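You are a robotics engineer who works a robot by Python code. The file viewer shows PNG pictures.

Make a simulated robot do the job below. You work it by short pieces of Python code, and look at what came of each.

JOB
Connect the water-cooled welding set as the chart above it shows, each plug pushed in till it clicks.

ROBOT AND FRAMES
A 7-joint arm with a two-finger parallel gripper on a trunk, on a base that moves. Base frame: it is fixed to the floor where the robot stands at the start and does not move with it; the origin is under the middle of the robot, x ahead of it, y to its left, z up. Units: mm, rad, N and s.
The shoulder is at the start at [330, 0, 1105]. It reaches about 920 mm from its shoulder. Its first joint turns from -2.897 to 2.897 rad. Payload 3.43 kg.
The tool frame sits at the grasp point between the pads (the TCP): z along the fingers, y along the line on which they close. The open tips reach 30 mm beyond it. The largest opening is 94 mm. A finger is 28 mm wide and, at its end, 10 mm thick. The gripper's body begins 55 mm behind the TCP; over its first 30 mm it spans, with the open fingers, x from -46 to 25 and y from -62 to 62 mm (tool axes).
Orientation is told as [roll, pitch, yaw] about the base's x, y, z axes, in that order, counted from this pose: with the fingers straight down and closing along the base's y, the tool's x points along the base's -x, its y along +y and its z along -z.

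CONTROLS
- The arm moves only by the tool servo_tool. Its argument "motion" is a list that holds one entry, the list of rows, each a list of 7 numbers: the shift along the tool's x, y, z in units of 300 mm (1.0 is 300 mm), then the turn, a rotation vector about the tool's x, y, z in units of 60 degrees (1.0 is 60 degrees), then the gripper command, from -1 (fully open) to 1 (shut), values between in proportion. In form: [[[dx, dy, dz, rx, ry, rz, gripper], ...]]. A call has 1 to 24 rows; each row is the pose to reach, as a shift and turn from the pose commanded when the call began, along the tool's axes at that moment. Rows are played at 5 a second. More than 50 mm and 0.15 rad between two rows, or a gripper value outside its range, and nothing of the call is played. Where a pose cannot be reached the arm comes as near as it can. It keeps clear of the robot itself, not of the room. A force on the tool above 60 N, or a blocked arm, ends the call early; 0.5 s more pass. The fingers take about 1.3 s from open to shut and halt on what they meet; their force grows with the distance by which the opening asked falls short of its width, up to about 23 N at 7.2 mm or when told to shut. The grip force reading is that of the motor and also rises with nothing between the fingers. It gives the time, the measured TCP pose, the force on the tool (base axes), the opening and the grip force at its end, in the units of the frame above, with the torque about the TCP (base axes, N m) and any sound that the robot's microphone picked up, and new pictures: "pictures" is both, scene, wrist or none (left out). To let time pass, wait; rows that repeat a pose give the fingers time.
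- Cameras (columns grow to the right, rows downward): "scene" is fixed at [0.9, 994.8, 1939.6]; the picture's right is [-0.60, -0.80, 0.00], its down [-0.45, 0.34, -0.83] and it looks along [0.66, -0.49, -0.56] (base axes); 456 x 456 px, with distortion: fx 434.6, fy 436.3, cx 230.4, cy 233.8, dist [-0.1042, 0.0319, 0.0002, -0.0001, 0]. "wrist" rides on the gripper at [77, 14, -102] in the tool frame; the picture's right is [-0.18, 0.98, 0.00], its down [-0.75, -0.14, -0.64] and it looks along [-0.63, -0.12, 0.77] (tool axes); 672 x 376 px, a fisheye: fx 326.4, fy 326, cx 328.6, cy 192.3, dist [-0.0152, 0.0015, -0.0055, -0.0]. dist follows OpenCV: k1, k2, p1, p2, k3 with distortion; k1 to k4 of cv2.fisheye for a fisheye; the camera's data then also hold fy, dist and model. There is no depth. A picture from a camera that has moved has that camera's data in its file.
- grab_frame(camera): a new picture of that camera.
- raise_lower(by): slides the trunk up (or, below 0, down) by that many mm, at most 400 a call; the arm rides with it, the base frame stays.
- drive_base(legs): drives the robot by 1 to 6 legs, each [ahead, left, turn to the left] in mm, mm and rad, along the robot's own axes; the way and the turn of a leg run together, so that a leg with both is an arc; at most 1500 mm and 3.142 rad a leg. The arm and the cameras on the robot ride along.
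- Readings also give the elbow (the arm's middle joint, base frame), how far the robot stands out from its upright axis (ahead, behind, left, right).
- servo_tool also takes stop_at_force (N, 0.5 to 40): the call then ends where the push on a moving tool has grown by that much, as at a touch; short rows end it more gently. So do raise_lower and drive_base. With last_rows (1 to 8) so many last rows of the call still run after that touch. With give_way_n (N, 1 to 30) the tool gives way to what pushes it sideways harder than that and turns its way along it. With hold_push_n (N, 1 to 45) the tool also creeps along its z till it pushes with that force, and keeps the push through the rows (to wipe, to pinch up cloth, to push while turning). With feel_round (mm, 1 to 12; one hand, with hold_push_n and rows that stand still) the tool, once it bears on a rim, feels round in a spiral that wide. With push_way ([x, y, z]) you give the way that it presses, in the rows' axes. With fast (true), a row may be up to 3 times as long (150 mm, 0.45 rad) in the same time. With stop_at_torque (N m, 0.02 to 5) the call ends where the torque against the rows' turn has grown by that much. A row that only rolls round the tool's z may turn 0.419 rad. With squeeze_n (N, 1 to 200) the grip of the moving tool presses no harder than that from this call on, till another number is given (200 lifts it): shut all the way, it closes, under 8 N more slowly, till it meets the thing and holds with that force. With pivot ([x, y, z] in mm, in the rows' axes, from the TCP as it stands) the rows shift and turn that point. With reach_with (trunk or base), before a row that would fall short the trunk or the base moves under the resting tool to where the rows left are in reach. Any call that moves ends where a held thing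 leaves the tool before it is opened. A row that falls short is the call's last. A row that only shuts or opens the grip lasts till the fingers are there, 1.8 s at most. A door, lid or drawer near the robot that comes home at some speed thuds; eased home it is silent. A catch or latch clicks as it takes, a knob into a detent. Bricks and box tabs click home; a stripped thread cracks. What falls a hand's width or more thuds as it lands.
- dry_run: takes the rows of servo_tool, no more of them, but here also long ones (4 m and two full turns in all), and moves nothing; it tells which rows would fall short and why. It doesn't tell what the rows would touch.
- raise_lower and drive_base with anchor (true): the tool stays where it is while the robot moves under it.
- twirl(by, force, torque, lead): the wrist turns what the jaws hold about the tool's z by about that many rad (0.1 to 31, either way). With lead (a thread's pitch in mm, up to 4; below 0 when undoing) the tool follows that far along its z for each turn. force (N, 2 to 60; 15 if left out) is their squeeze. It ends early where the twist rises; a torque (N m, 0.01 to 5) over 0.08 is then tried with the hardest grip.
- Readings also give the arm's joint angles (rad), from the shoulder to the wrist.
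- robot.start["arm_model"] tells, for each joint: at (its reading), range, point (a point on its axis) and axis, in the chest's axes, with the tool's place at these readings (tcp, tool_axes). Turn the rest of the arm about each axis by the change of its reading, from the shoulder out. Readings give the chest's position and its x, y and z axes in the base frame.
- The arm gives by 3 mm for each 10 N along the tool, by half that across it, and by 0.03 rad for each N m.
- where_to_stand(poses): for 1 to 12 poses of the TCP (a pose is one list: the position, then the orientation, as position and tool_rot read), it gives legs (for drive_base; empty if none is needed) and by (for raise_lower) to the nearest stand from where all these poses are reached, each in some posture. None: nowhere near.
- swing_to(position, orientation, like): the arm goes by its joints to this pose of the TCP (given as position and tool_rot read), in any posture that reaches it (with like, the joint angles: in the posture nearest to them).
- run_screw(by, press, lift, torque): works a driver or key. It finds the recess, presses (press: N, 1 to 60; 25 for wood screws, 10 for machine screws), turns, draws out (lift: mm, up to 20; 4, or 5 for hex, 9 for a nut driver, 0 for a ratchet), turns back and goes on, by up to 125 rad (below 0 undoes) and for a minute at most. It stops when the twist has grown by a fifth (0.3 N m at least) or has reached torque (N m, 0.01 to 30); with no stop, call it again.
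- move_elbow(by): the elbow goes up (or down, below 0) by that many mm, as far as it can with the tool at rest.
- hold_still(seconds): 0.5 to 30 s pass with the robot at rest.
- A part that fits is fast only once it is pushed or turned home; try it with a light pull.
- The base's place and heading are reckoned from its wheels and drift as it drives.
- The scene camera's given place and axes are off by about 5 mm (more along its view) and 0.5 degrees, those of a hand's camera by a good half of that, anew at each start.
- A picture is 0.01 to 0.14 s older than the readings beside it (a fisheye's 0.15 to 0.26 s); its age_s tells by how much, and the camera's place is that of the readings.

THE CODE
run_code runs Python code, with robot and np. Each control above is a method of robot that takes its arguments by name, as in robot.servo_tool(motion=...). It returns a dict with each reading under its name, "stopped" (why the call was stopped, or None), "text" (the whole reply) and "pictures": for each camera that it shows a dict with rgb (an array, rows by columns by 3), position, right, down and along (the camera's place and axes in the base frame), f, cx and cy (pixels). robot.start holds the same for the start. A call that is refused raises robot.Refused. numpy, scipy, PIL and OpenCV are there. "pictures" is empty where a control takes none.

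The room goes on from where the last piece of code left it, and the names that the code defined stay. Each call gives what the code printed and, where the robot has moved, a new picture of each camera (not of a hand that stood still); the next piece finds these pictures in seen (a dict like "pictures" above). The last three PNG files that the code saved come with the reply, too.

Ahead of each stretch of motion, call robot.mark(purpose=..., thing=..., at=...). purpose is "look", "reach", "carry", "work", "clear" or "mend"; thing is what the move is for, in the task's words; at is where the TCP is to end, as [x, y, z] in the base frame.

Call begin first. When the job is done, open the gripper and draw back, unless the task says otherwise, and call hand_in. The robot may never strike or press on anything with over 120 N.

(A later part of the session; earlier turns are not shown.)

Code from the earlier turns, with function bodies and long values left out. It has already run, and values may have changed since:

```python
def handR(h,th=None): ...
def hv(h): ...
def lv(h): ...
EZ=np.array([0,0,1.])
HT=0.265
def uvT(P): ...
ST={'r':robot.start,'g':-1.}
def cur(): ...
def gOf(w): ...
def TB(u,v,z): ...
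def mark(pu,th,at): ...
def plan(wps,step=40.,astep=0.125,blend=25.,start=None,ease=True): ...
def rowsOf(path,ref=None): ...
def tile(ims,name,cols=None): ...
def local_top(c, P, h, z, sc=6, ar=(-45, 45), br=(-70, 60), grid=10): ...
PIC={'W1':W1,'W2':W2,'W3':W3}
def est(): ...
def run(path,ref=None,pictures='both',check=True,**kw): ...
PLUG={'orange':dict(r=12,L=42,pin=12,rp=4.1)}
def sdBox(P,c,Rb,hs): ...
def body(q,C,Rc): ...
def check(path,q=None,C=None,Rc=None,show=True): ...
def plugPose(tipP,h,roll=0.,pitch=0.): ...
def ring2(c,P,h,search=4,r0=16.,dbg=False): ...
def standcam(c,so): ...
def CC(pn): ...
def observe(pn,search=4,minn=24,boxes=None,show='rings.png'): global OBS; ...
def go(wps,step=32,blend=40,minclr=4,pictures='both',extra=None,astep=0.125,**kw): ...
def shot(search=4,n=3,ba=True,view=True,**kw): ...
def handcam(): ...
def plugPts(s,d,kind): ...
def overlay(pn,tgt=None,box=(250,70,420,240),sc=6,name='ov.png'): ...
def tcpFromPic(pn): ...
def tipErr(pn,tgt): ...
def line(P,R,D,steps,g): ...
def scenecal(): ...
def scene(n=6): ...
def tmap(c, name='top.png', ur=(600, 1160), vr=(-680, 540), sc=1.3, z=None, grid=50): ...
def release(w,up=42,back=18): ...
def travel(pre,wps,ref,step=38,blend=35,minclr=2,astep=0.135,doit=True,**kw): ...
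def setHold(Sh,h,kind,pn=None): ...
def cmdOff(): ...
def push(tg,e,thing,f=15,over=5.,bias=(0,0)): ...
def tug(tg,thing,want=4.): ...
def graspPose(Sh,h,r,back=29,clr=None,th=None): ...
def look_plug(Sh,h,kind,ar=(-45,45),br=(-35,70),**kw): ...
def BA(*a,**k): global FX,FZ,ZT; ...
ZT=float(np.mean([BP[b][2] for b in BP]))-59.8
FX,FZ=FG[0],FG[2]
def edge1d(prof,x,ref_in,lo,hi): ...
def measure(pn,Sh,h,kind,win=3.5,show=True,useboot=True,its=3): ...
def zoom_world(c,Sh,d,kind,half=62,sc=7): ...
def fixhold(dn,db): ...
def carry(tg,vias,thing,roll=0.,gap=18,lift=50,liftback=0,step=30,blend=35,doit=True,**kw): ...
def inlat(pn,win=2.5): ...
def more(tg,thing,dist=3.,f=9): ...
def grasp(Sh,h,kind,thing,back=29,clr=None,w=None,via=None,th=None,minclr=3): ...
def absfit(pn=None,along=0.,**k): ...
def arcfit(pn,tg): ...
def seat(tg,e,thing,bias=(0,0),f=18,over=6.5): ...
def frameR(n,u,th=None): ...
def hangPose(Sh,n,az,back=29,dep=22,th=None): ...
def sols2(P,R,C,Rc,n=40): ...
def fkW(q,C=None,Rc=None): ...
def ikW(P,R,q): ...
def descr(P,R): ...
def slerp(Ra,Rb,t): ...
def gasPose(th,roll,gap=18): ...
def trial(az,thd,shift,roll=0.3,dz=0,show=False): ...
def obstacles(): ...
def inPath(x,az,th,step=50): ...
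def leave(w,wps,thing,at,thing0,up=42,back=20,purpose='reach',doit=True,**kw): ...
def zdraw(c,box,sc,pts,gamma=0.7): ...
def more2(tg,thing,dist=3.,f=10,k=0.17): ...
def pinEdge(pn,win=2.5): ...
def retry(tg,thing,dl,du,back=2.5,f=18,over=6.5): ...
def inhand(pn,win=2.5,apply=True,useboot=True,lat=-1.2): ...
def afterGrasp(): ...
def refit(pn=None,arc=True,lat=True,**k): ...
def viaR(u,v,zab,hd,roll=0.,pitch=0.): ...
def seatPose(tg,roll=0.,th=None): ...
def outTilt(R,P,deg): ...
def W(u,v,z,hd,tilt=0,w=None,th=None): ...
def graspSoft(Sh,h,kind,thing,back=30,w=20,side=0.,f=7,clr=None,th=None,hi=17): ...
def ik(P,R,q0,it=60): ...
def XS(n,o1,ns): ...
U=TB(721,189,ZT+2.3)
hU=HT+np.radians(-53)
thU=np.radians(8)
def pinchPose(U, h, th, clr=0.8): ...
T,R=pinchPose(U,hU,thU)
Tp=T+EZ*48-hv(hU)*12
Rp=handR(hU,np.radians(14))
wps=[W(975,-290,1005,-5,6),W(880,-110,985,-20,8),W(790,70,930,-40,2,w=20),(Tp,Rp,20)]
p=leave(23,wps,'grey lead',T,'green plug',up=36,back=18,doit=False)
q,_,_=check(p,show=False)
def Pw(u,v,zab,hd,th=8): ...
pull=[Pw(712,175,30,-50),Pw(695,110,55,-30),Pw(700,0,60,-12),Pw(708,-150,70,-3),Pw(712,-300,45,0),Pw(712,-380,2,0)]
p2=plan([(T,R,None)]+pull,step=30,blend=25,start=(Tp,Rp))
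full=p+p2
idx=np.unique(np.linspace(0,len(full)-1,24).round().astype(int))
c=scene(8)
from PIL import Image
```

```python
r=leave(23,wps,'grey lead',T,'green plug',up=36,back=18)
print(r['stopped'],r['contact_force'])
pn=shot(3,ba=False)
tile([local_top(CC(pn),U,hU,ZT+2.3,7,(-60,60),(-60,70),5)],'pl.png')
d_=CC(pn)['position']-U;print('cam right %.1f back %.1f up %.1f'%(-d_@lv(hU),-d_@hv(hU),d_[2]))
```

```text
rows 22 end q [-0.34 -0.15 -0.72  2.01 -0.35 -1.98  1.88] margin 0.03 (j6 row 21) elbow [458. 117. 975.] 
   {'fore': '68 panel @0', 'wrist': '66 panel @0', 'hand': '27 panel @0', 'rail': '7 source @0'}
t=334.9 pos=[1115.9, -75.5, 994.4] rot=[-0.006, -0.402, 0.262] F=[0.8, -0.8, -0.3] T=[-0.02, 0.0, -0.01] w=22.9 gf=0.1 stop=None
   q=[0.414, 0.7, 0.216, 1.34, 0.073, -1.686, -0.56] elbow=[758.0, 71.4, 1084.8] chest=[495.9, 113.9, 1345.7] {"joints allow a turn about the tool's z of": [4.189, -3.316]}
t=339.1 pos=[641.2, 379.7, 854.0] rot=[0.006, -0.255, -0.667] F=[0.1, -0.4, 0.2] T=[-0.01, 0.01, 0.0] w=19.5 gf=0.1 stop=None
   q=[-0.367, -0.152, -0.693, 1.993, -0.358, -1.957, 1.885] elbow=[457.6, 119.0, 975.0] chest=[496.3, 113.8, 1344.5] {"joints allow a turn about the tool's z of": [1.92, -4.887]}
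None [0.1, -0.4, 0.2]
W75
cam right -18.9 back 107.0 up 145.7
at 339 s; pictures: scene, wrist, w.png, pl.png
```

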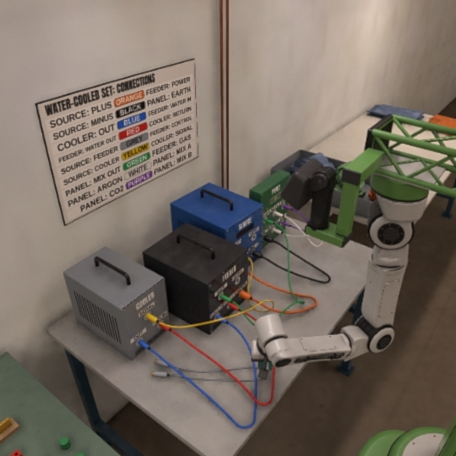

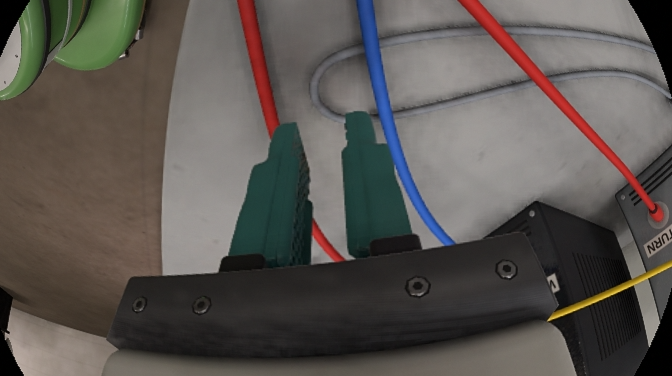

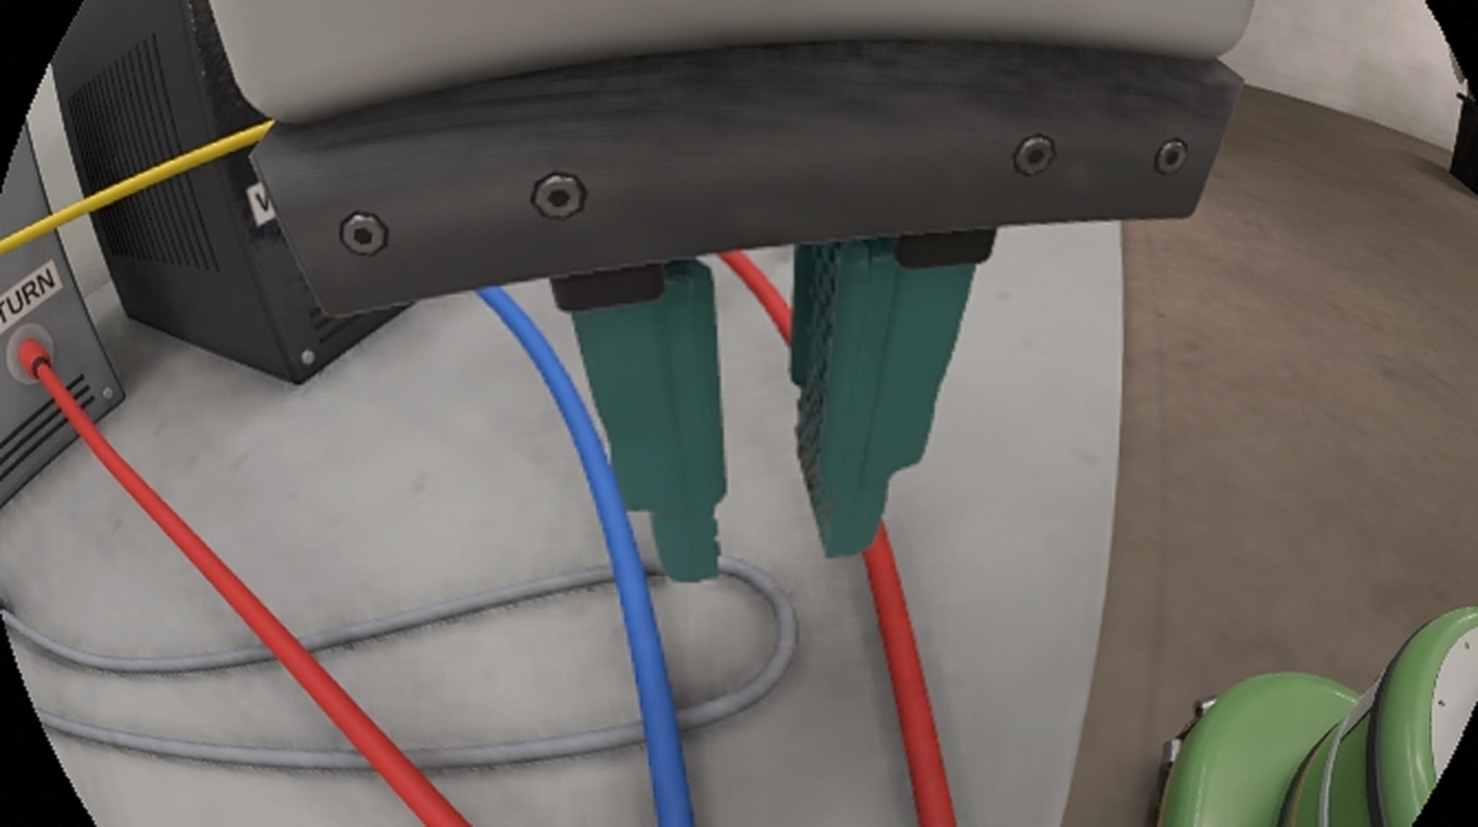

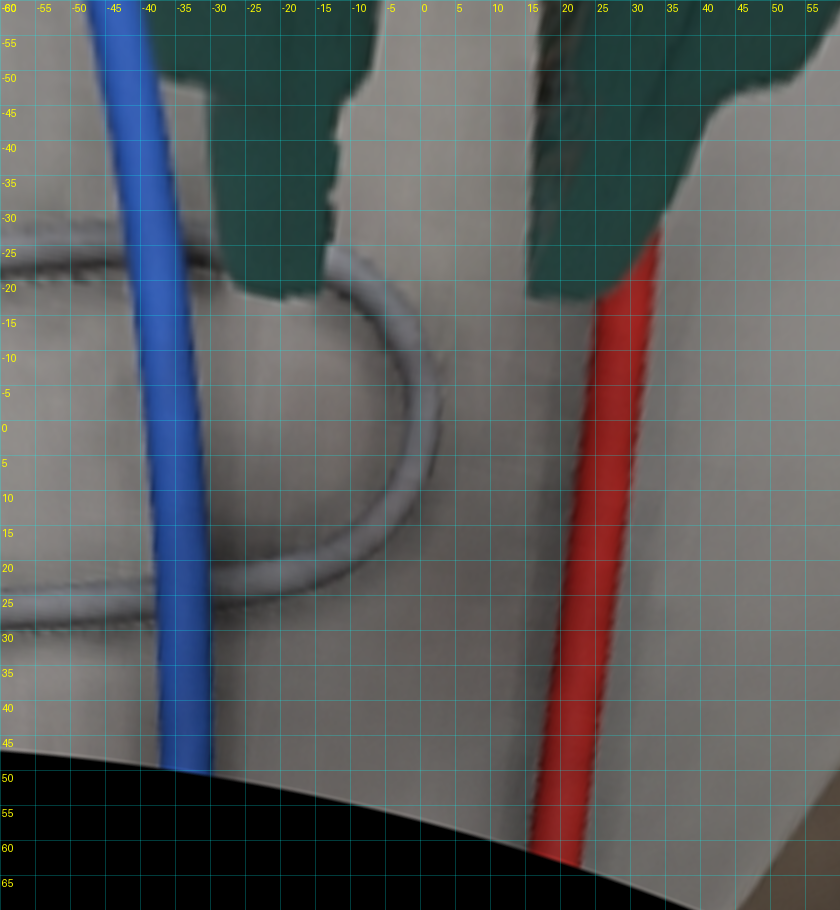

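```python
print(FX,FZ)
off=cmdOff();print(off)
U2=U+lv(hU)*2-hv(hU)*2
T,R=pinchPose(U2,hU,thU,0.8);mark('reach','grey lead',T);Tc=T-off
r=go([(Tc+EZ*16,R,17)],step=20,blend=0,pictures=None)
r=run(line(Tc+EZ*16,R,-EZ,[4]*4,gOf(17)),ST['cmd'],pictures=None,check=False,stop_at_force=6)
print(r['stopped'],r['contact_force'],np.array(r['position'])-T)
if not r['stopped'] and r['contact_force'][2]<4:
    r=run([(Tc,R,1.0)],ST['cmd'],check=False)
pn=shot(3,ba=False)
```

```text
12.934613031999026 27.99440632442906
[ 5.2   1.51 -7.34]
rows 3 end q [-0.33 -0.19 -0.65  2.01 -0.26 -1.89  1.83] margin 0.05 (j6 row 0) elbow [448. 108. 975.] 
   {}
t=340.2 pos=[645.6, 374.0, 830.2] rot=[0.007, -0.149, -0.666] F=[-0.5, -1.1, -0.1] T=[0.0, 0.01, 0.0] w=16.7 gf=0.2 stop=None
   q=[-0.325, -0.194, -0.637, 1.986, -0.269, -1.862, 1.831] elbow=[450.9, 108.9, 974.8] chest=[496.4, 113.8, 1344.5] {"joints allow a turn about the tool's z of": [1.222, -4.887]}
t=341.4 pos=[644.5, 374.3, 813.7] rot=[0.007, -0.149, -0.666] F=[-0.1, 0.1, 0.3] T=[0.01, -0.04, -0.01] w=16.7 gf=0.1 stop=None
   q=[-0.323, -0.201, -0.634, 1.941, -0.269, -1.813, 1.838] elbow=[447.4, 108.2, 979.0] chest=[496.4, 113.8, 1344.5] {"joints allow a turn about the tool's z of": [1.222, -4.887]}
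None [-0.1, 0.1, 0.3] [-0.77 -0.29  1.49]
t=342.2 pos=[644.7, 375.6, 814.6] rot=[0.007, -0.149, -0.666] F=[-0.2, -0.1, 0.2] T=[0.0, -0.01, -0.01] w=4.6 gf=23.2 stop=None
   q=[-0.323, -0.199, -0.634, 1.943, -0.269, -1.815, 1.838] elbow=[447.4, 108.2, 979.0] chest=[496.4, 113.8, 1344.5] {'mean force': [-0.1, 0.31, 0.0], "joints allow a turn about the tool's z of": [1.222, -4.887]}
W76
at 342 s; pictures: scene, wrist, w.png
```

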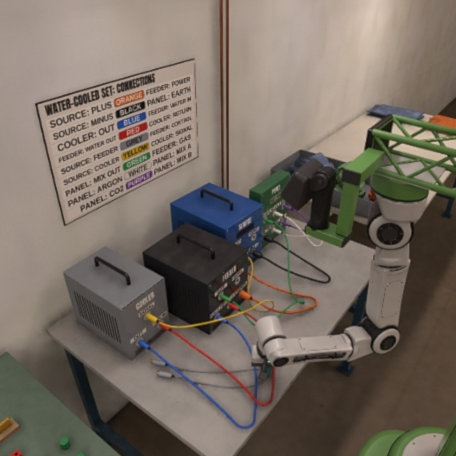

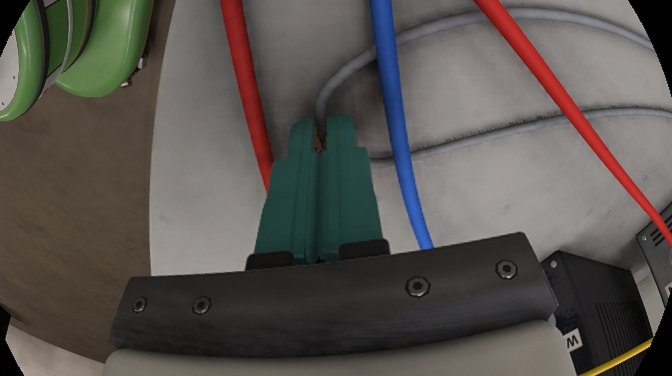

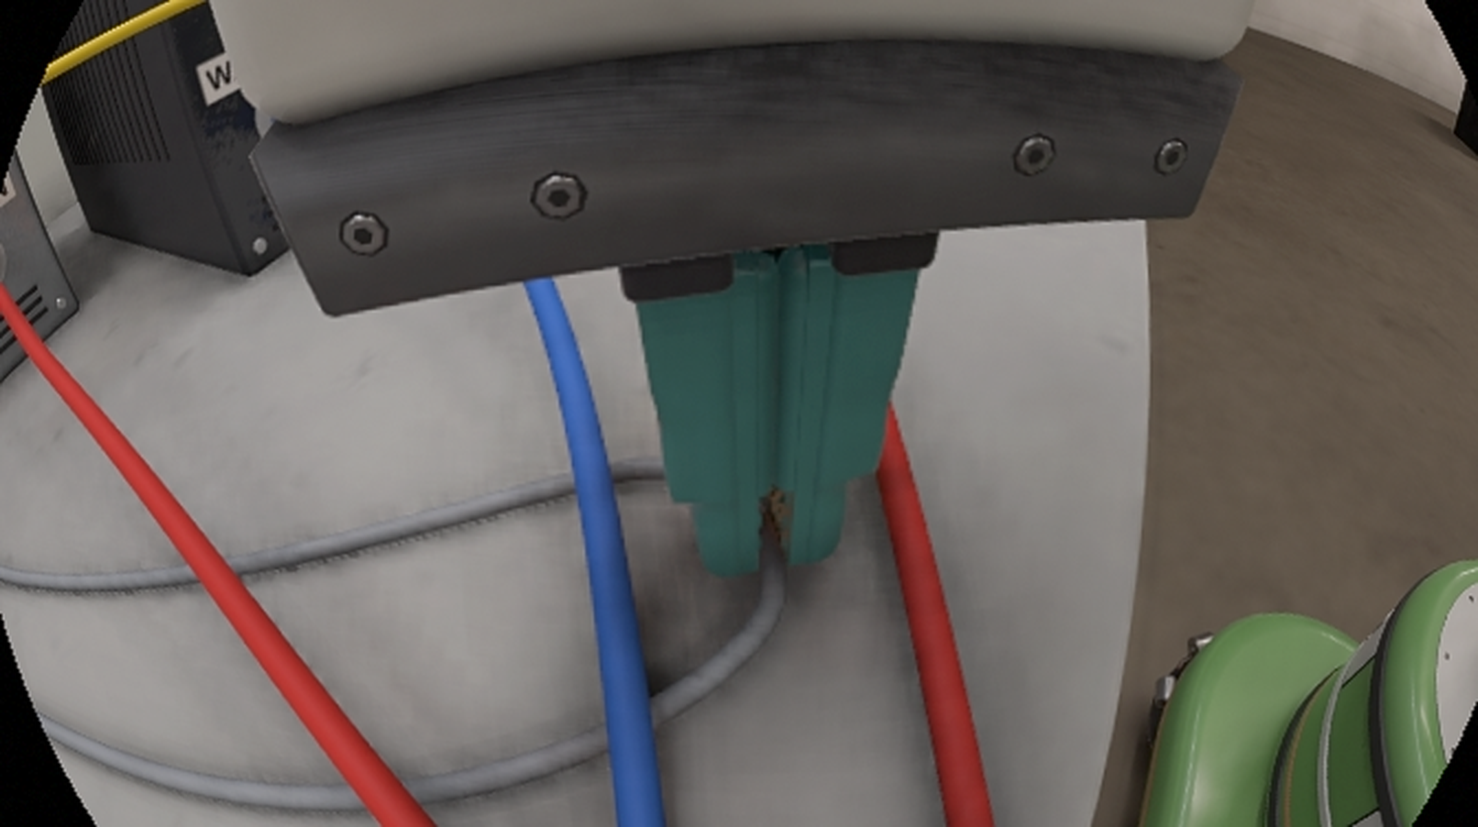

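```python
Tz=Tc[2]
def Pw(u,v,zab,hd,th=8): return (TB(u,v,Tz+zab),handR(HT+np.radians(hd),np.radians(th)),None)
uc,vc=uvT(Tc);print(uc,vc)
p1=[Pw(uc-1,vc-2,20,-53),Pw(706,166,40,-48),Pw(690,110,50,-32),Pw(690,-20,50,-14)]
mark('carry','grey lead',TB(712,-380,T[2]+2))
r=go(p1,step=24,blend=16)
print(r['stopped'],r['contact_force'],r['opening'] if 'opening' in r else '')
pn=shot(3,ba=False)
c=scene(6);tmap(c,'top.png',ur=(620,1160),vr=(-480,520),sc=1.4,z=ZT+5,grid=50)
```

```text
715.4385050175215 192.42089560297893
rows 12 end q [-0.41 -0.62 -0.03  2.44 -0.11 -1.72  0.67] margin 0.08 (j6 row 2) elbow [ 354.   -4. 1021.] 
   {}
t=345.0 pos=[673.6, 162.3, 863.5] rot=[0.002, -0.152, 0.017] F=[-0.8, 0.7, 1.0] T=[0.03, -0.02, 0.02] w=4.4 gf=22.9 stop=None
   q=[-0.445, -0.627, -0.005, 2.423, -0.101, -1.677, 0.7] elbow=[356.8, -9.2, 1024.2] chest=[496.3, 113.8, 1344.6] {"joints allow a turn about the tool's z of": [4.014, -4.887]}
None [-0.8, 0.7, 1.0] 
W77
at 345 s; pictures: scene, wrist, w.png, top.png
```

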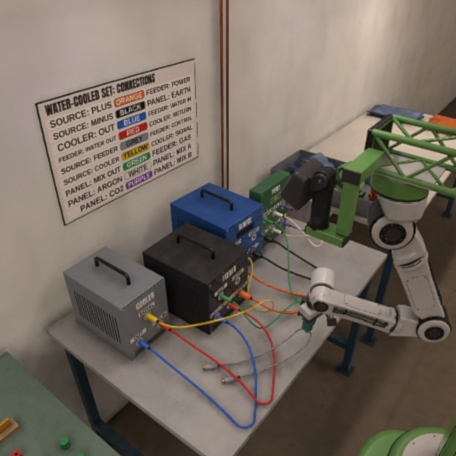

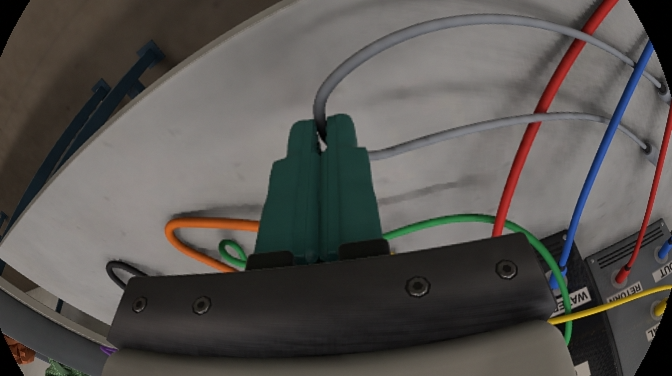

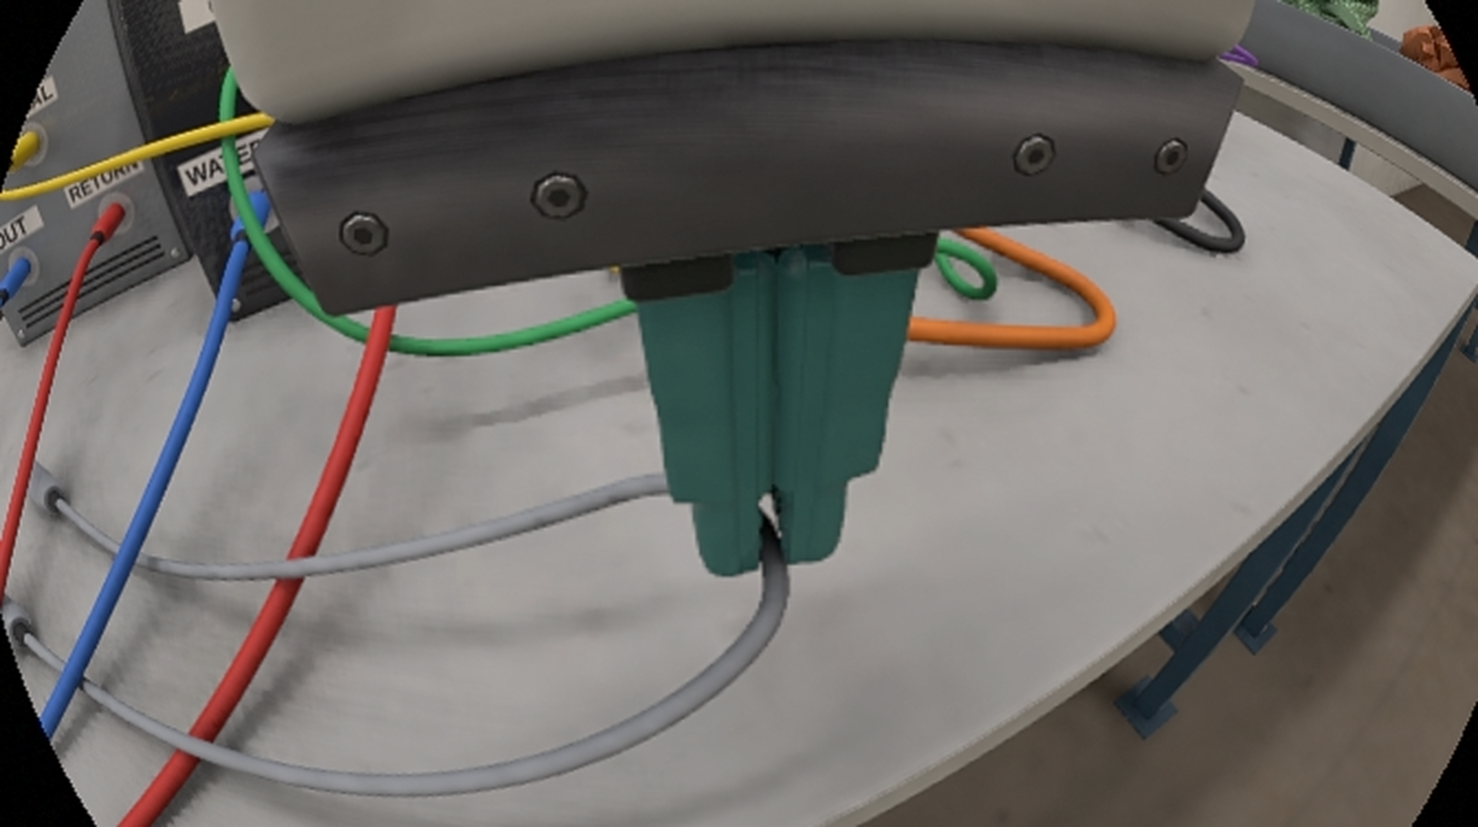

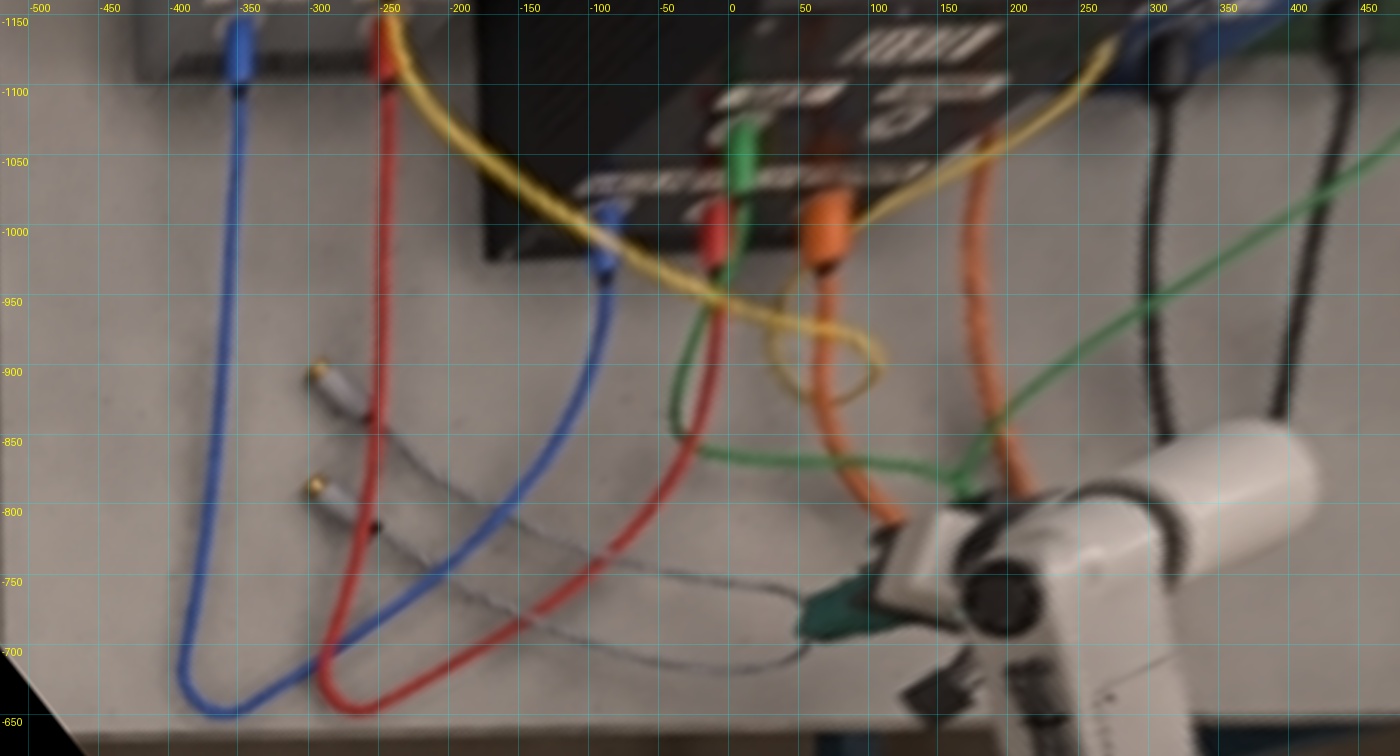

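```python
mark('carry','grey lead',TB(712,-380,T[2]+2))
ref=ST['cmd']
pa=plan([Pw(698,-70,48,-10),Pw(708,-200,52,-3)],step=9,blend=20,start=ref,ease=False)
print(len(pa));check(pa)
r=run(pa,ref,stop_at_force=6)
print(r['stopped'],r['contact_force'])
pn=shot(3,ba=False)
c=scene(6);tmap(c,'top.png',ur=(620,1160),vr=(-480,520),sc=1.4,z=ZT+5,grid=50)
```

```text
21
rows 21 end q [-0.49 -0.63  0.66  2.36  0.37 -1.68  0.1 ] margin 0.12 (j4 row 2) elbow [ 372.  -39. 1028.] 
   {}
t=352.7 pos=[739.2, -6.3, 867.7] rot=[-0.002, -0.152, 0.205] F=[-0.9, 1.2, 0.6] T=[0.01, 0.0, -0.04] w=4.3 gf=23.3 stop=None
   q=[-0.48, -0.627, 0.648, 2.346, 0.354, -1.655, 0.099] elbow=[371.0, -34.6, 1029.2] chest=[496.4, 113.7, 1344.0] {"joints allow a turn about the tool's z of": [3.491, -3.665]}
None [-0.9, 1.2, 0.6]
W78
at 353 s; pictures: scene, wrist, w.png, top.png
```

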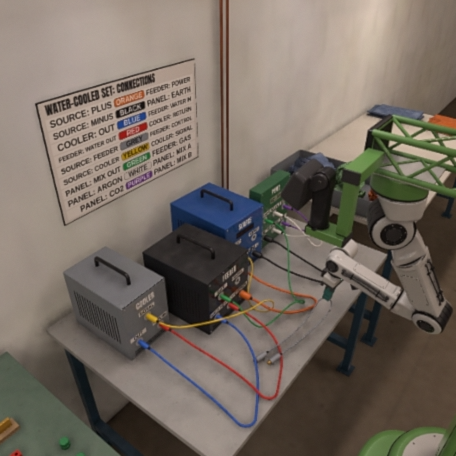

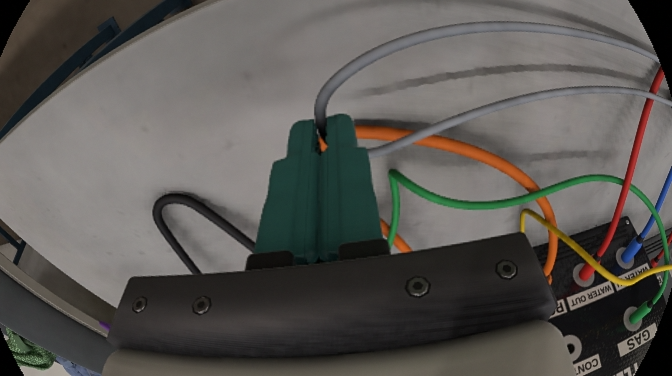

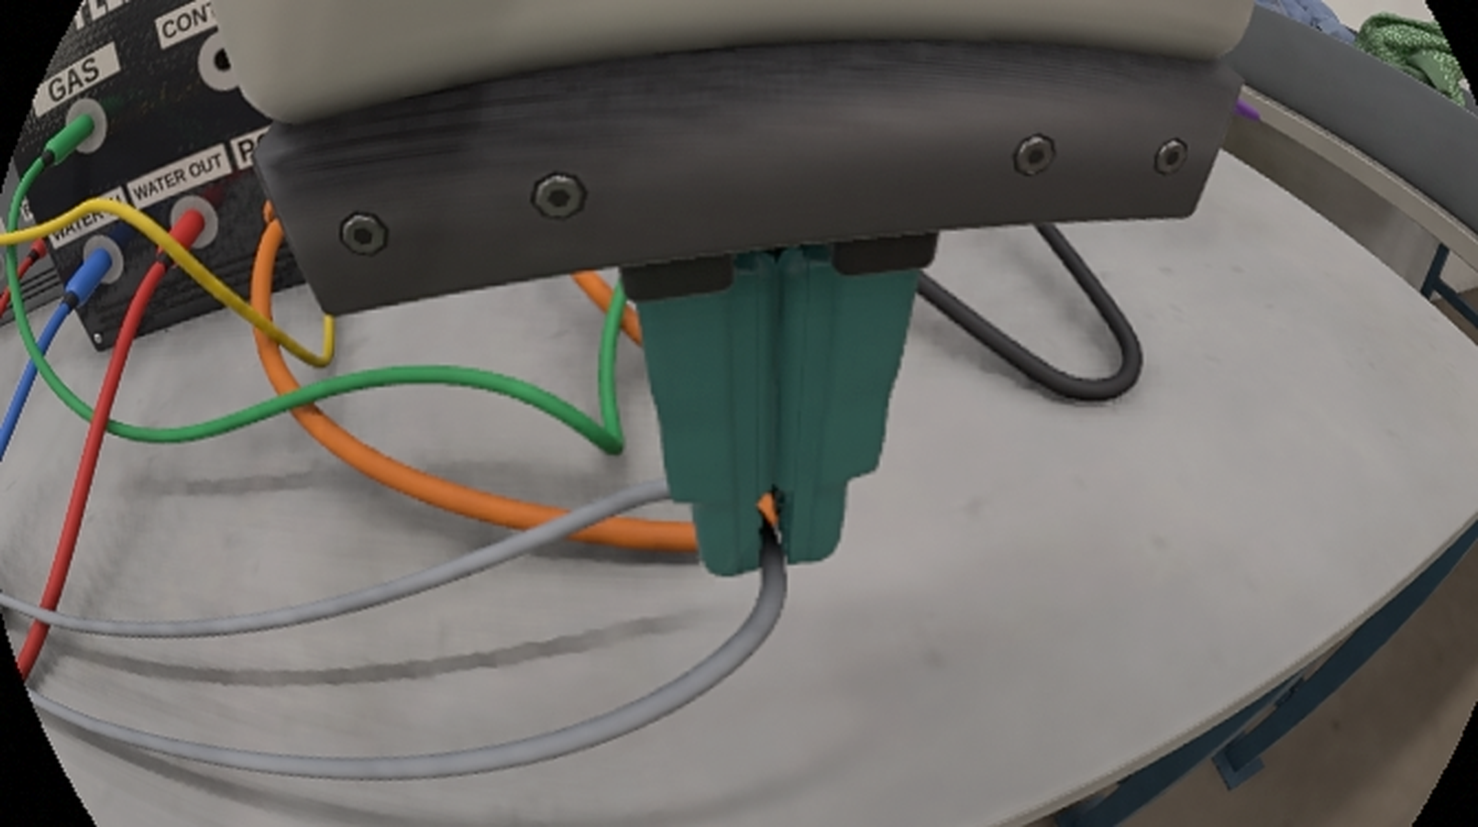

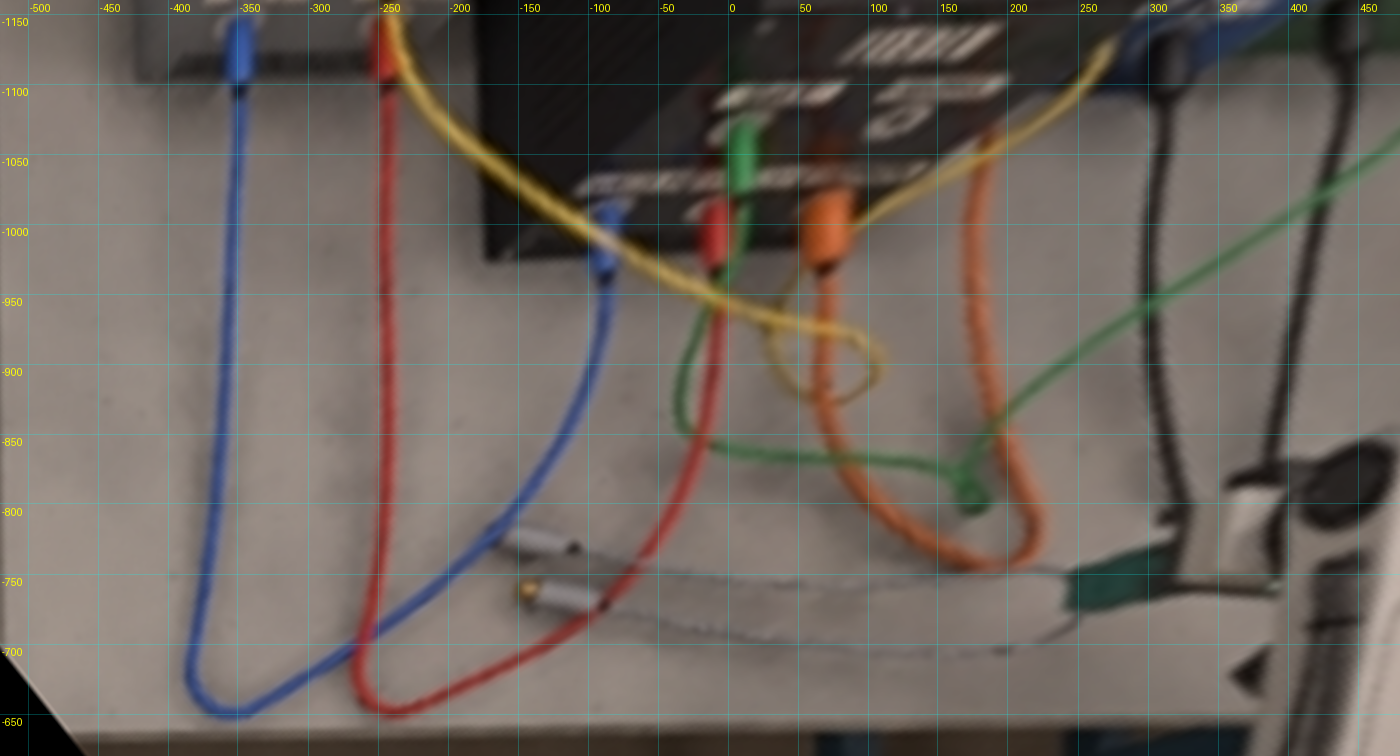

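```python
p2=[Pw(712,-215,105,-3),Pw(714,-262,140,-2),Pw(712,-325,120,0)]
r=go(p2,step=20,blend=20)
print(r['stopped'],r['contact_force'])
pn=shot(3,ba=False,view=False)
c=scene(6);tmap(c,'top.png',ur=(620,1160),vr=(-480,520),sc=1.4,z=ZT+8,grid=50)
```

```text
rows 10 end q [-0.75 -0.56  1.32  2.27  0.64 -1.89 -0.19] margin 0.03 (j6 row 5) elbow [ 431.  -69. 1026.] 
   {}
t=355.2 pos=[774.5, -127.2, 935.9] rot=[-0.003, -0.152, 0.258] F=[0.1, 1.7, -0.8] T=[0.04, 0.0, -0.02] w=4.6 gf=23.5 stop=None
   q=[-0.787, -0.771, 1.222, 2.281, 0.756, -1.71, -0.024] elbow=[411.2, -122.1, 1074.3] chest=[496.4, 113.7, 1344.4] {"joints allow a turn about the tool's z of": [3.316, -3.142]}
None [0.1, 1.7, -0.8]
W79
at 355 s; pictures: scene, wrist, top.png
```

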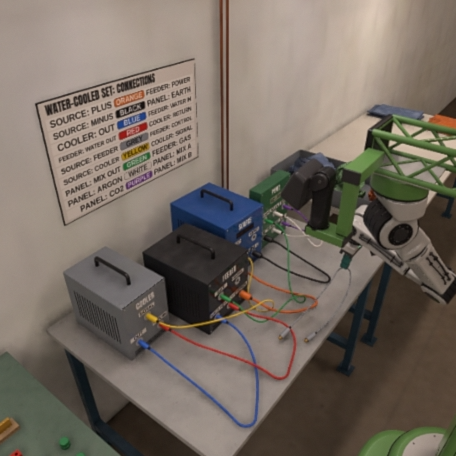

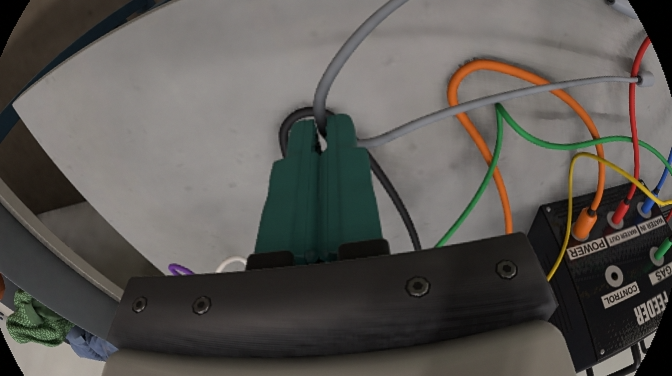

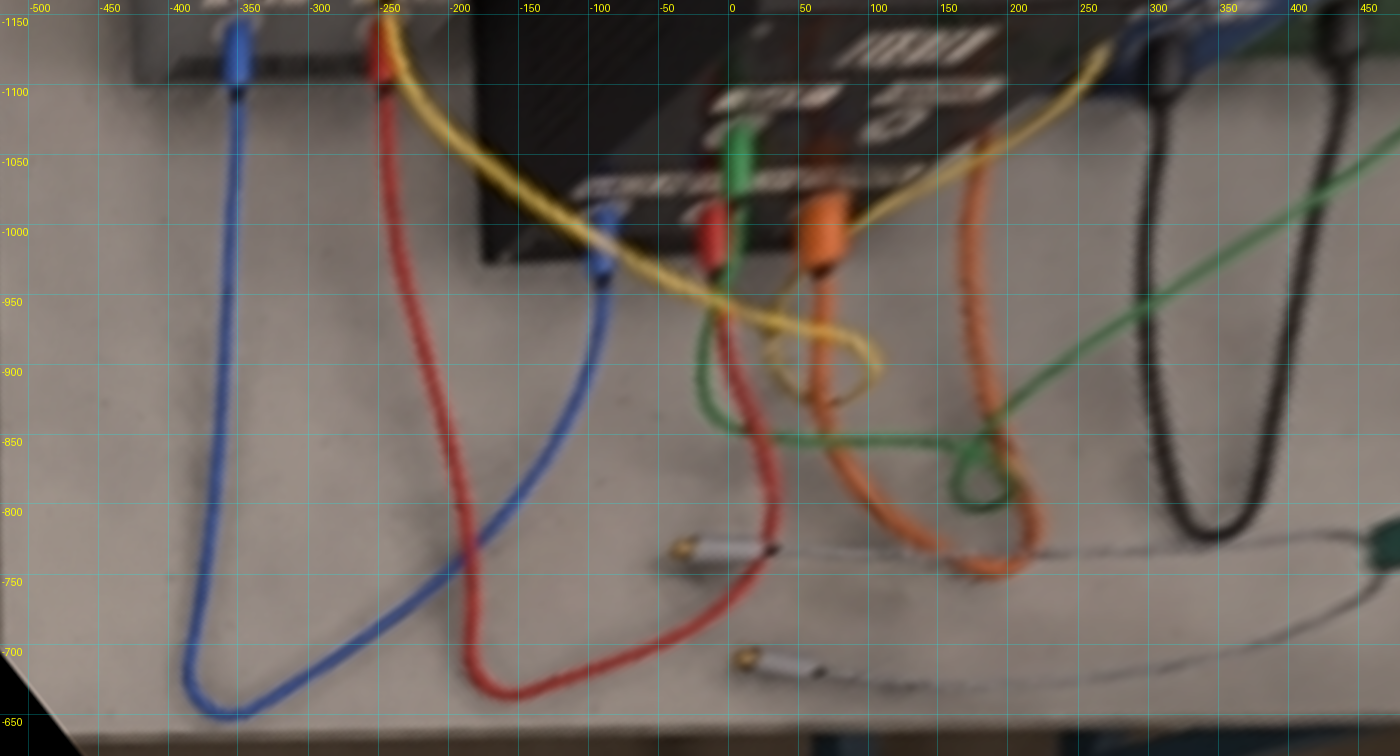

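```python
im=Image.fromarray(PIC[pn]['rgb'])
a=im.crop((540,0,672,140)).resize((132*7,140*7),Image.LANCZOS).rotate(180)
b=Image.fromarray(c['rgb']).crop((255,290,355,390)).resize((980,980),Image.LANCZOS)
tile([a,b],'pl.png')
print(ST['r']['contact_force'])
```

```text
[0.1, 1.7, -0.8]
at 355 s; pictures: pl.png
```

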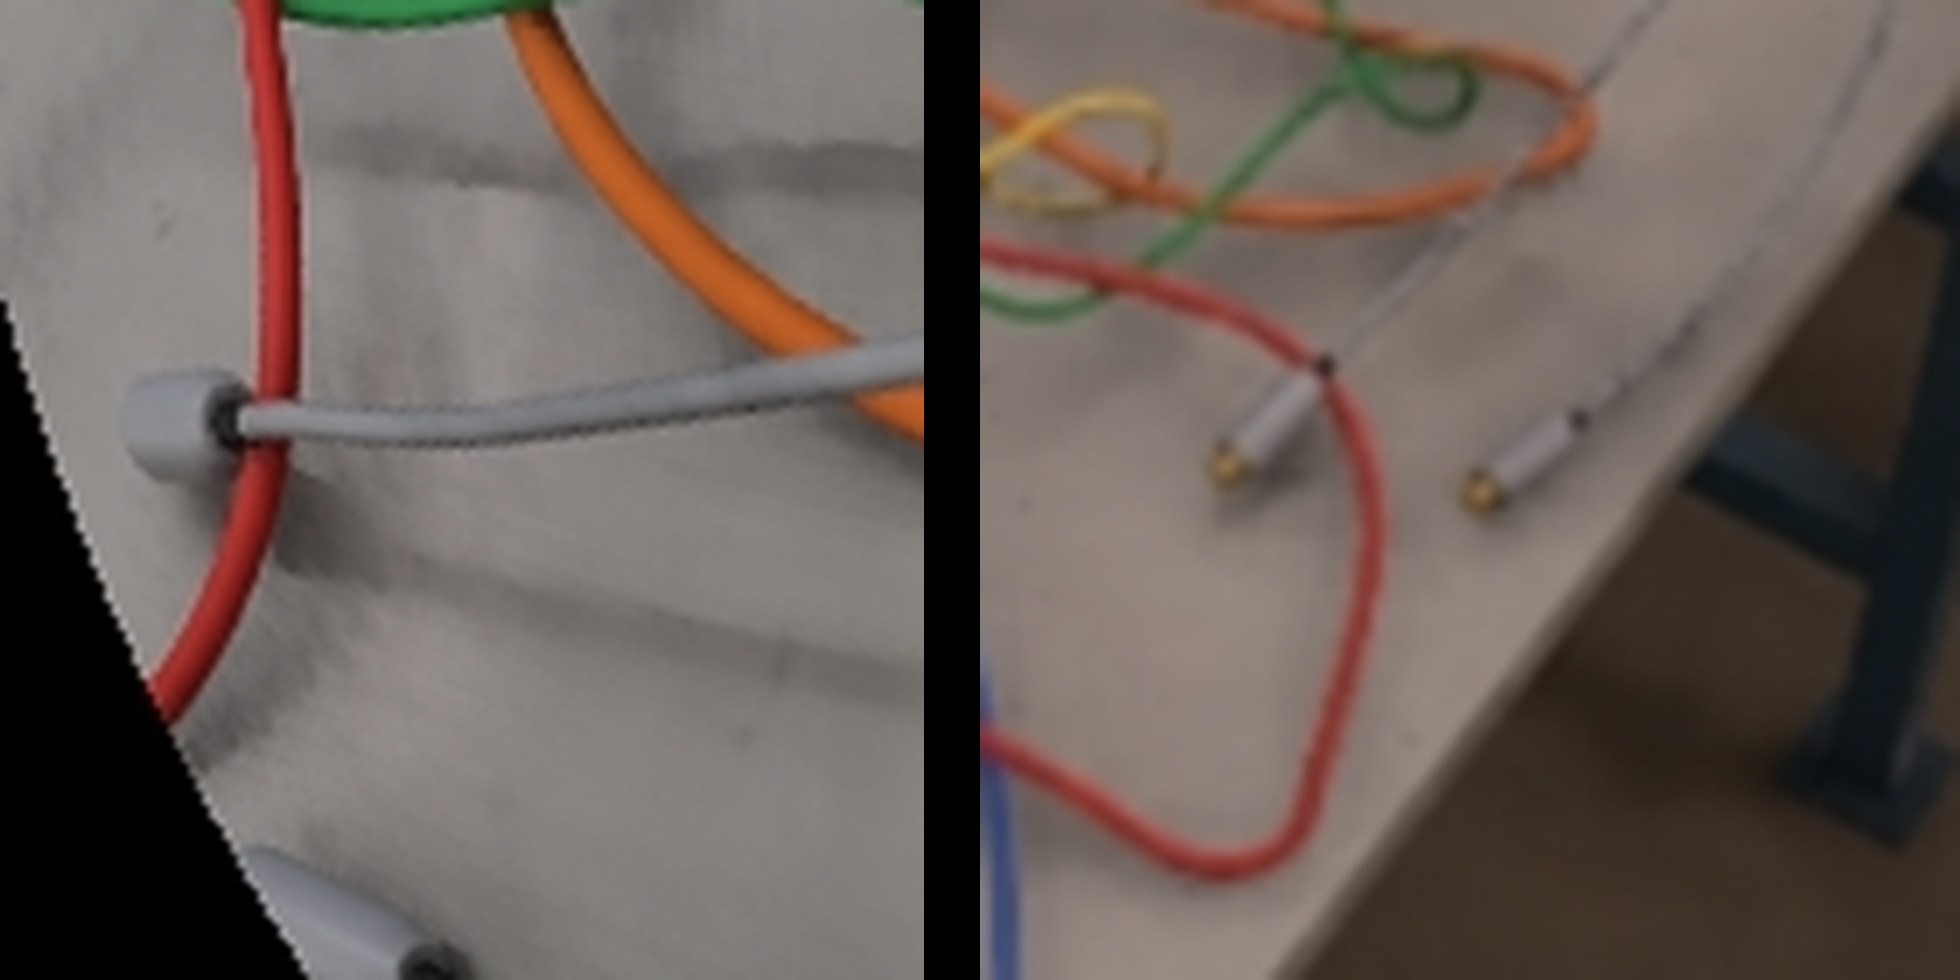

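```python
ref=ST['cmd']
pa=plan([Pw(708,-372,135,0)],step=5,blend=0,start=ref,ease=False)
print(len(pa));check(pa)
r=run(pa,ref,stop_at_force=3)
print(r['stopped'],r['contact_force'],r.get('heard'))
pn=shot(3,ba=False,view=False)
c=scene(6);tmap(c,'top.png',ur=(620,1160),vr=(-480,520),sc=1.4,z=ZT+8,grid=50)
```

```text
10
rows 10 end q [-0.86 -0.83  1.38  2.2   0.87 -1.72 -0.09] margin 0.28 (j6 row 0) elbow [ 419. -146. 1088.] 
   {}
t=357.8 pos=[780.2, -172.4, 949.2] rot=[-0.003, -0.152, 0.258] F=[-0.4, 2.4, -0.4] T=[0.02, 0.02, -0.03] w=4.6 gf=23.4 stop=None
   q=[-0.848, -0.819, 1.36, 2.199, 0.852, -1.702, -0.091] elbow=[419.4, -142.5, 1085.7] chest=[496.4, 113.7, 1344.4] {"joints allow a turn about the tool's z of": [3.316, -2.967]}
None [-0.4, 2.4, -0.4] None
W80
at 358 s; pictures: scene, wrist, top.png
```

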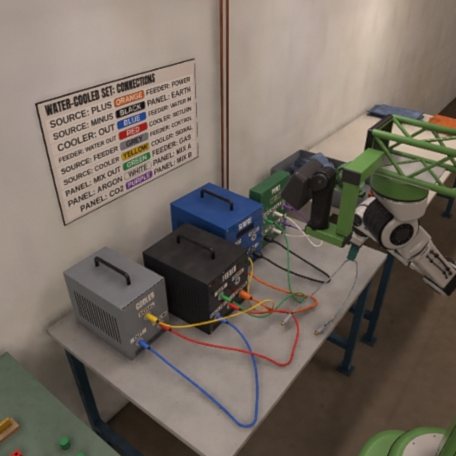

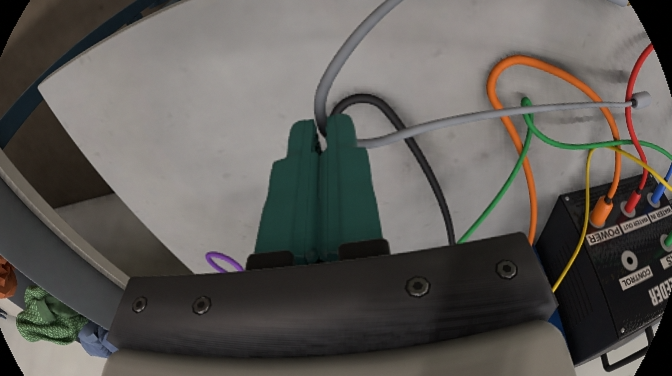

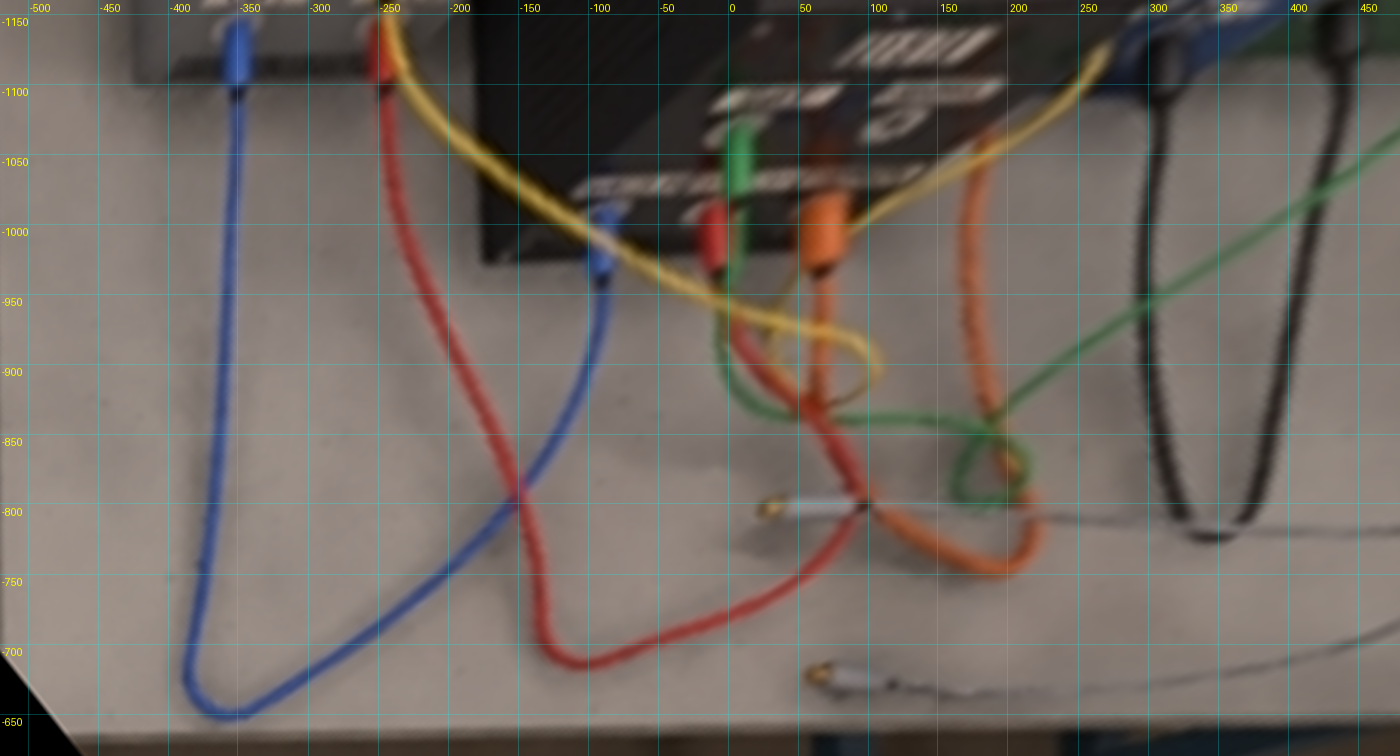

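```python
off=cmdOff();print(off)
mark('mend','grey lead',TB(728,-285,T[2]+4))
p3=[Pw(718,-335,85,-8),Pw(728,-295,30,-16),Pw(728,-285,8,-18)]
r=go(p3,step=18,blend=20)
print(r['stopped'],r['contact_force'])
pn=shot(3,ba=False)
c=scene(6);tmap(c,'top.png',ur=(600,1160),vr=(-480,520),sc=1.4,z=ZT+8,grid=50)
print(tcpFromPic(pn)[0][2]-T[2])
```

```text
[ 0.69  1.52 -4.16]
rows 10 end q [-0.67 -0.61  0.93  2.09  0.44 -1.54  0.23] margin 0.29 (j6 row 0) elbow [ 409.  -61. 1027.] 
   {}
t=360.3 pos=[778.3, -83.0, 824.3] rot=[0.001, -0.15, -0.051] F=[0.2, -0.2, -0.7] T=[0.04, 0.01, -0.02] w=4.5 gf=23.1 stop=None
   q=[-0.656, -0.593, 0.916, 2.072, 0.431, -1.522, 0.215] elbow=[407.7, -57.7, 1024.4] chest=[496.4, 113.7, 1344.4] {"joints allow a turn about the tool's z of": [3.316, -3.84]}
None [0.2, -0.2, -0.7]
W81
11.13547707829889
at 360 s; pictures: scene, wrist, w.png, top.png
```

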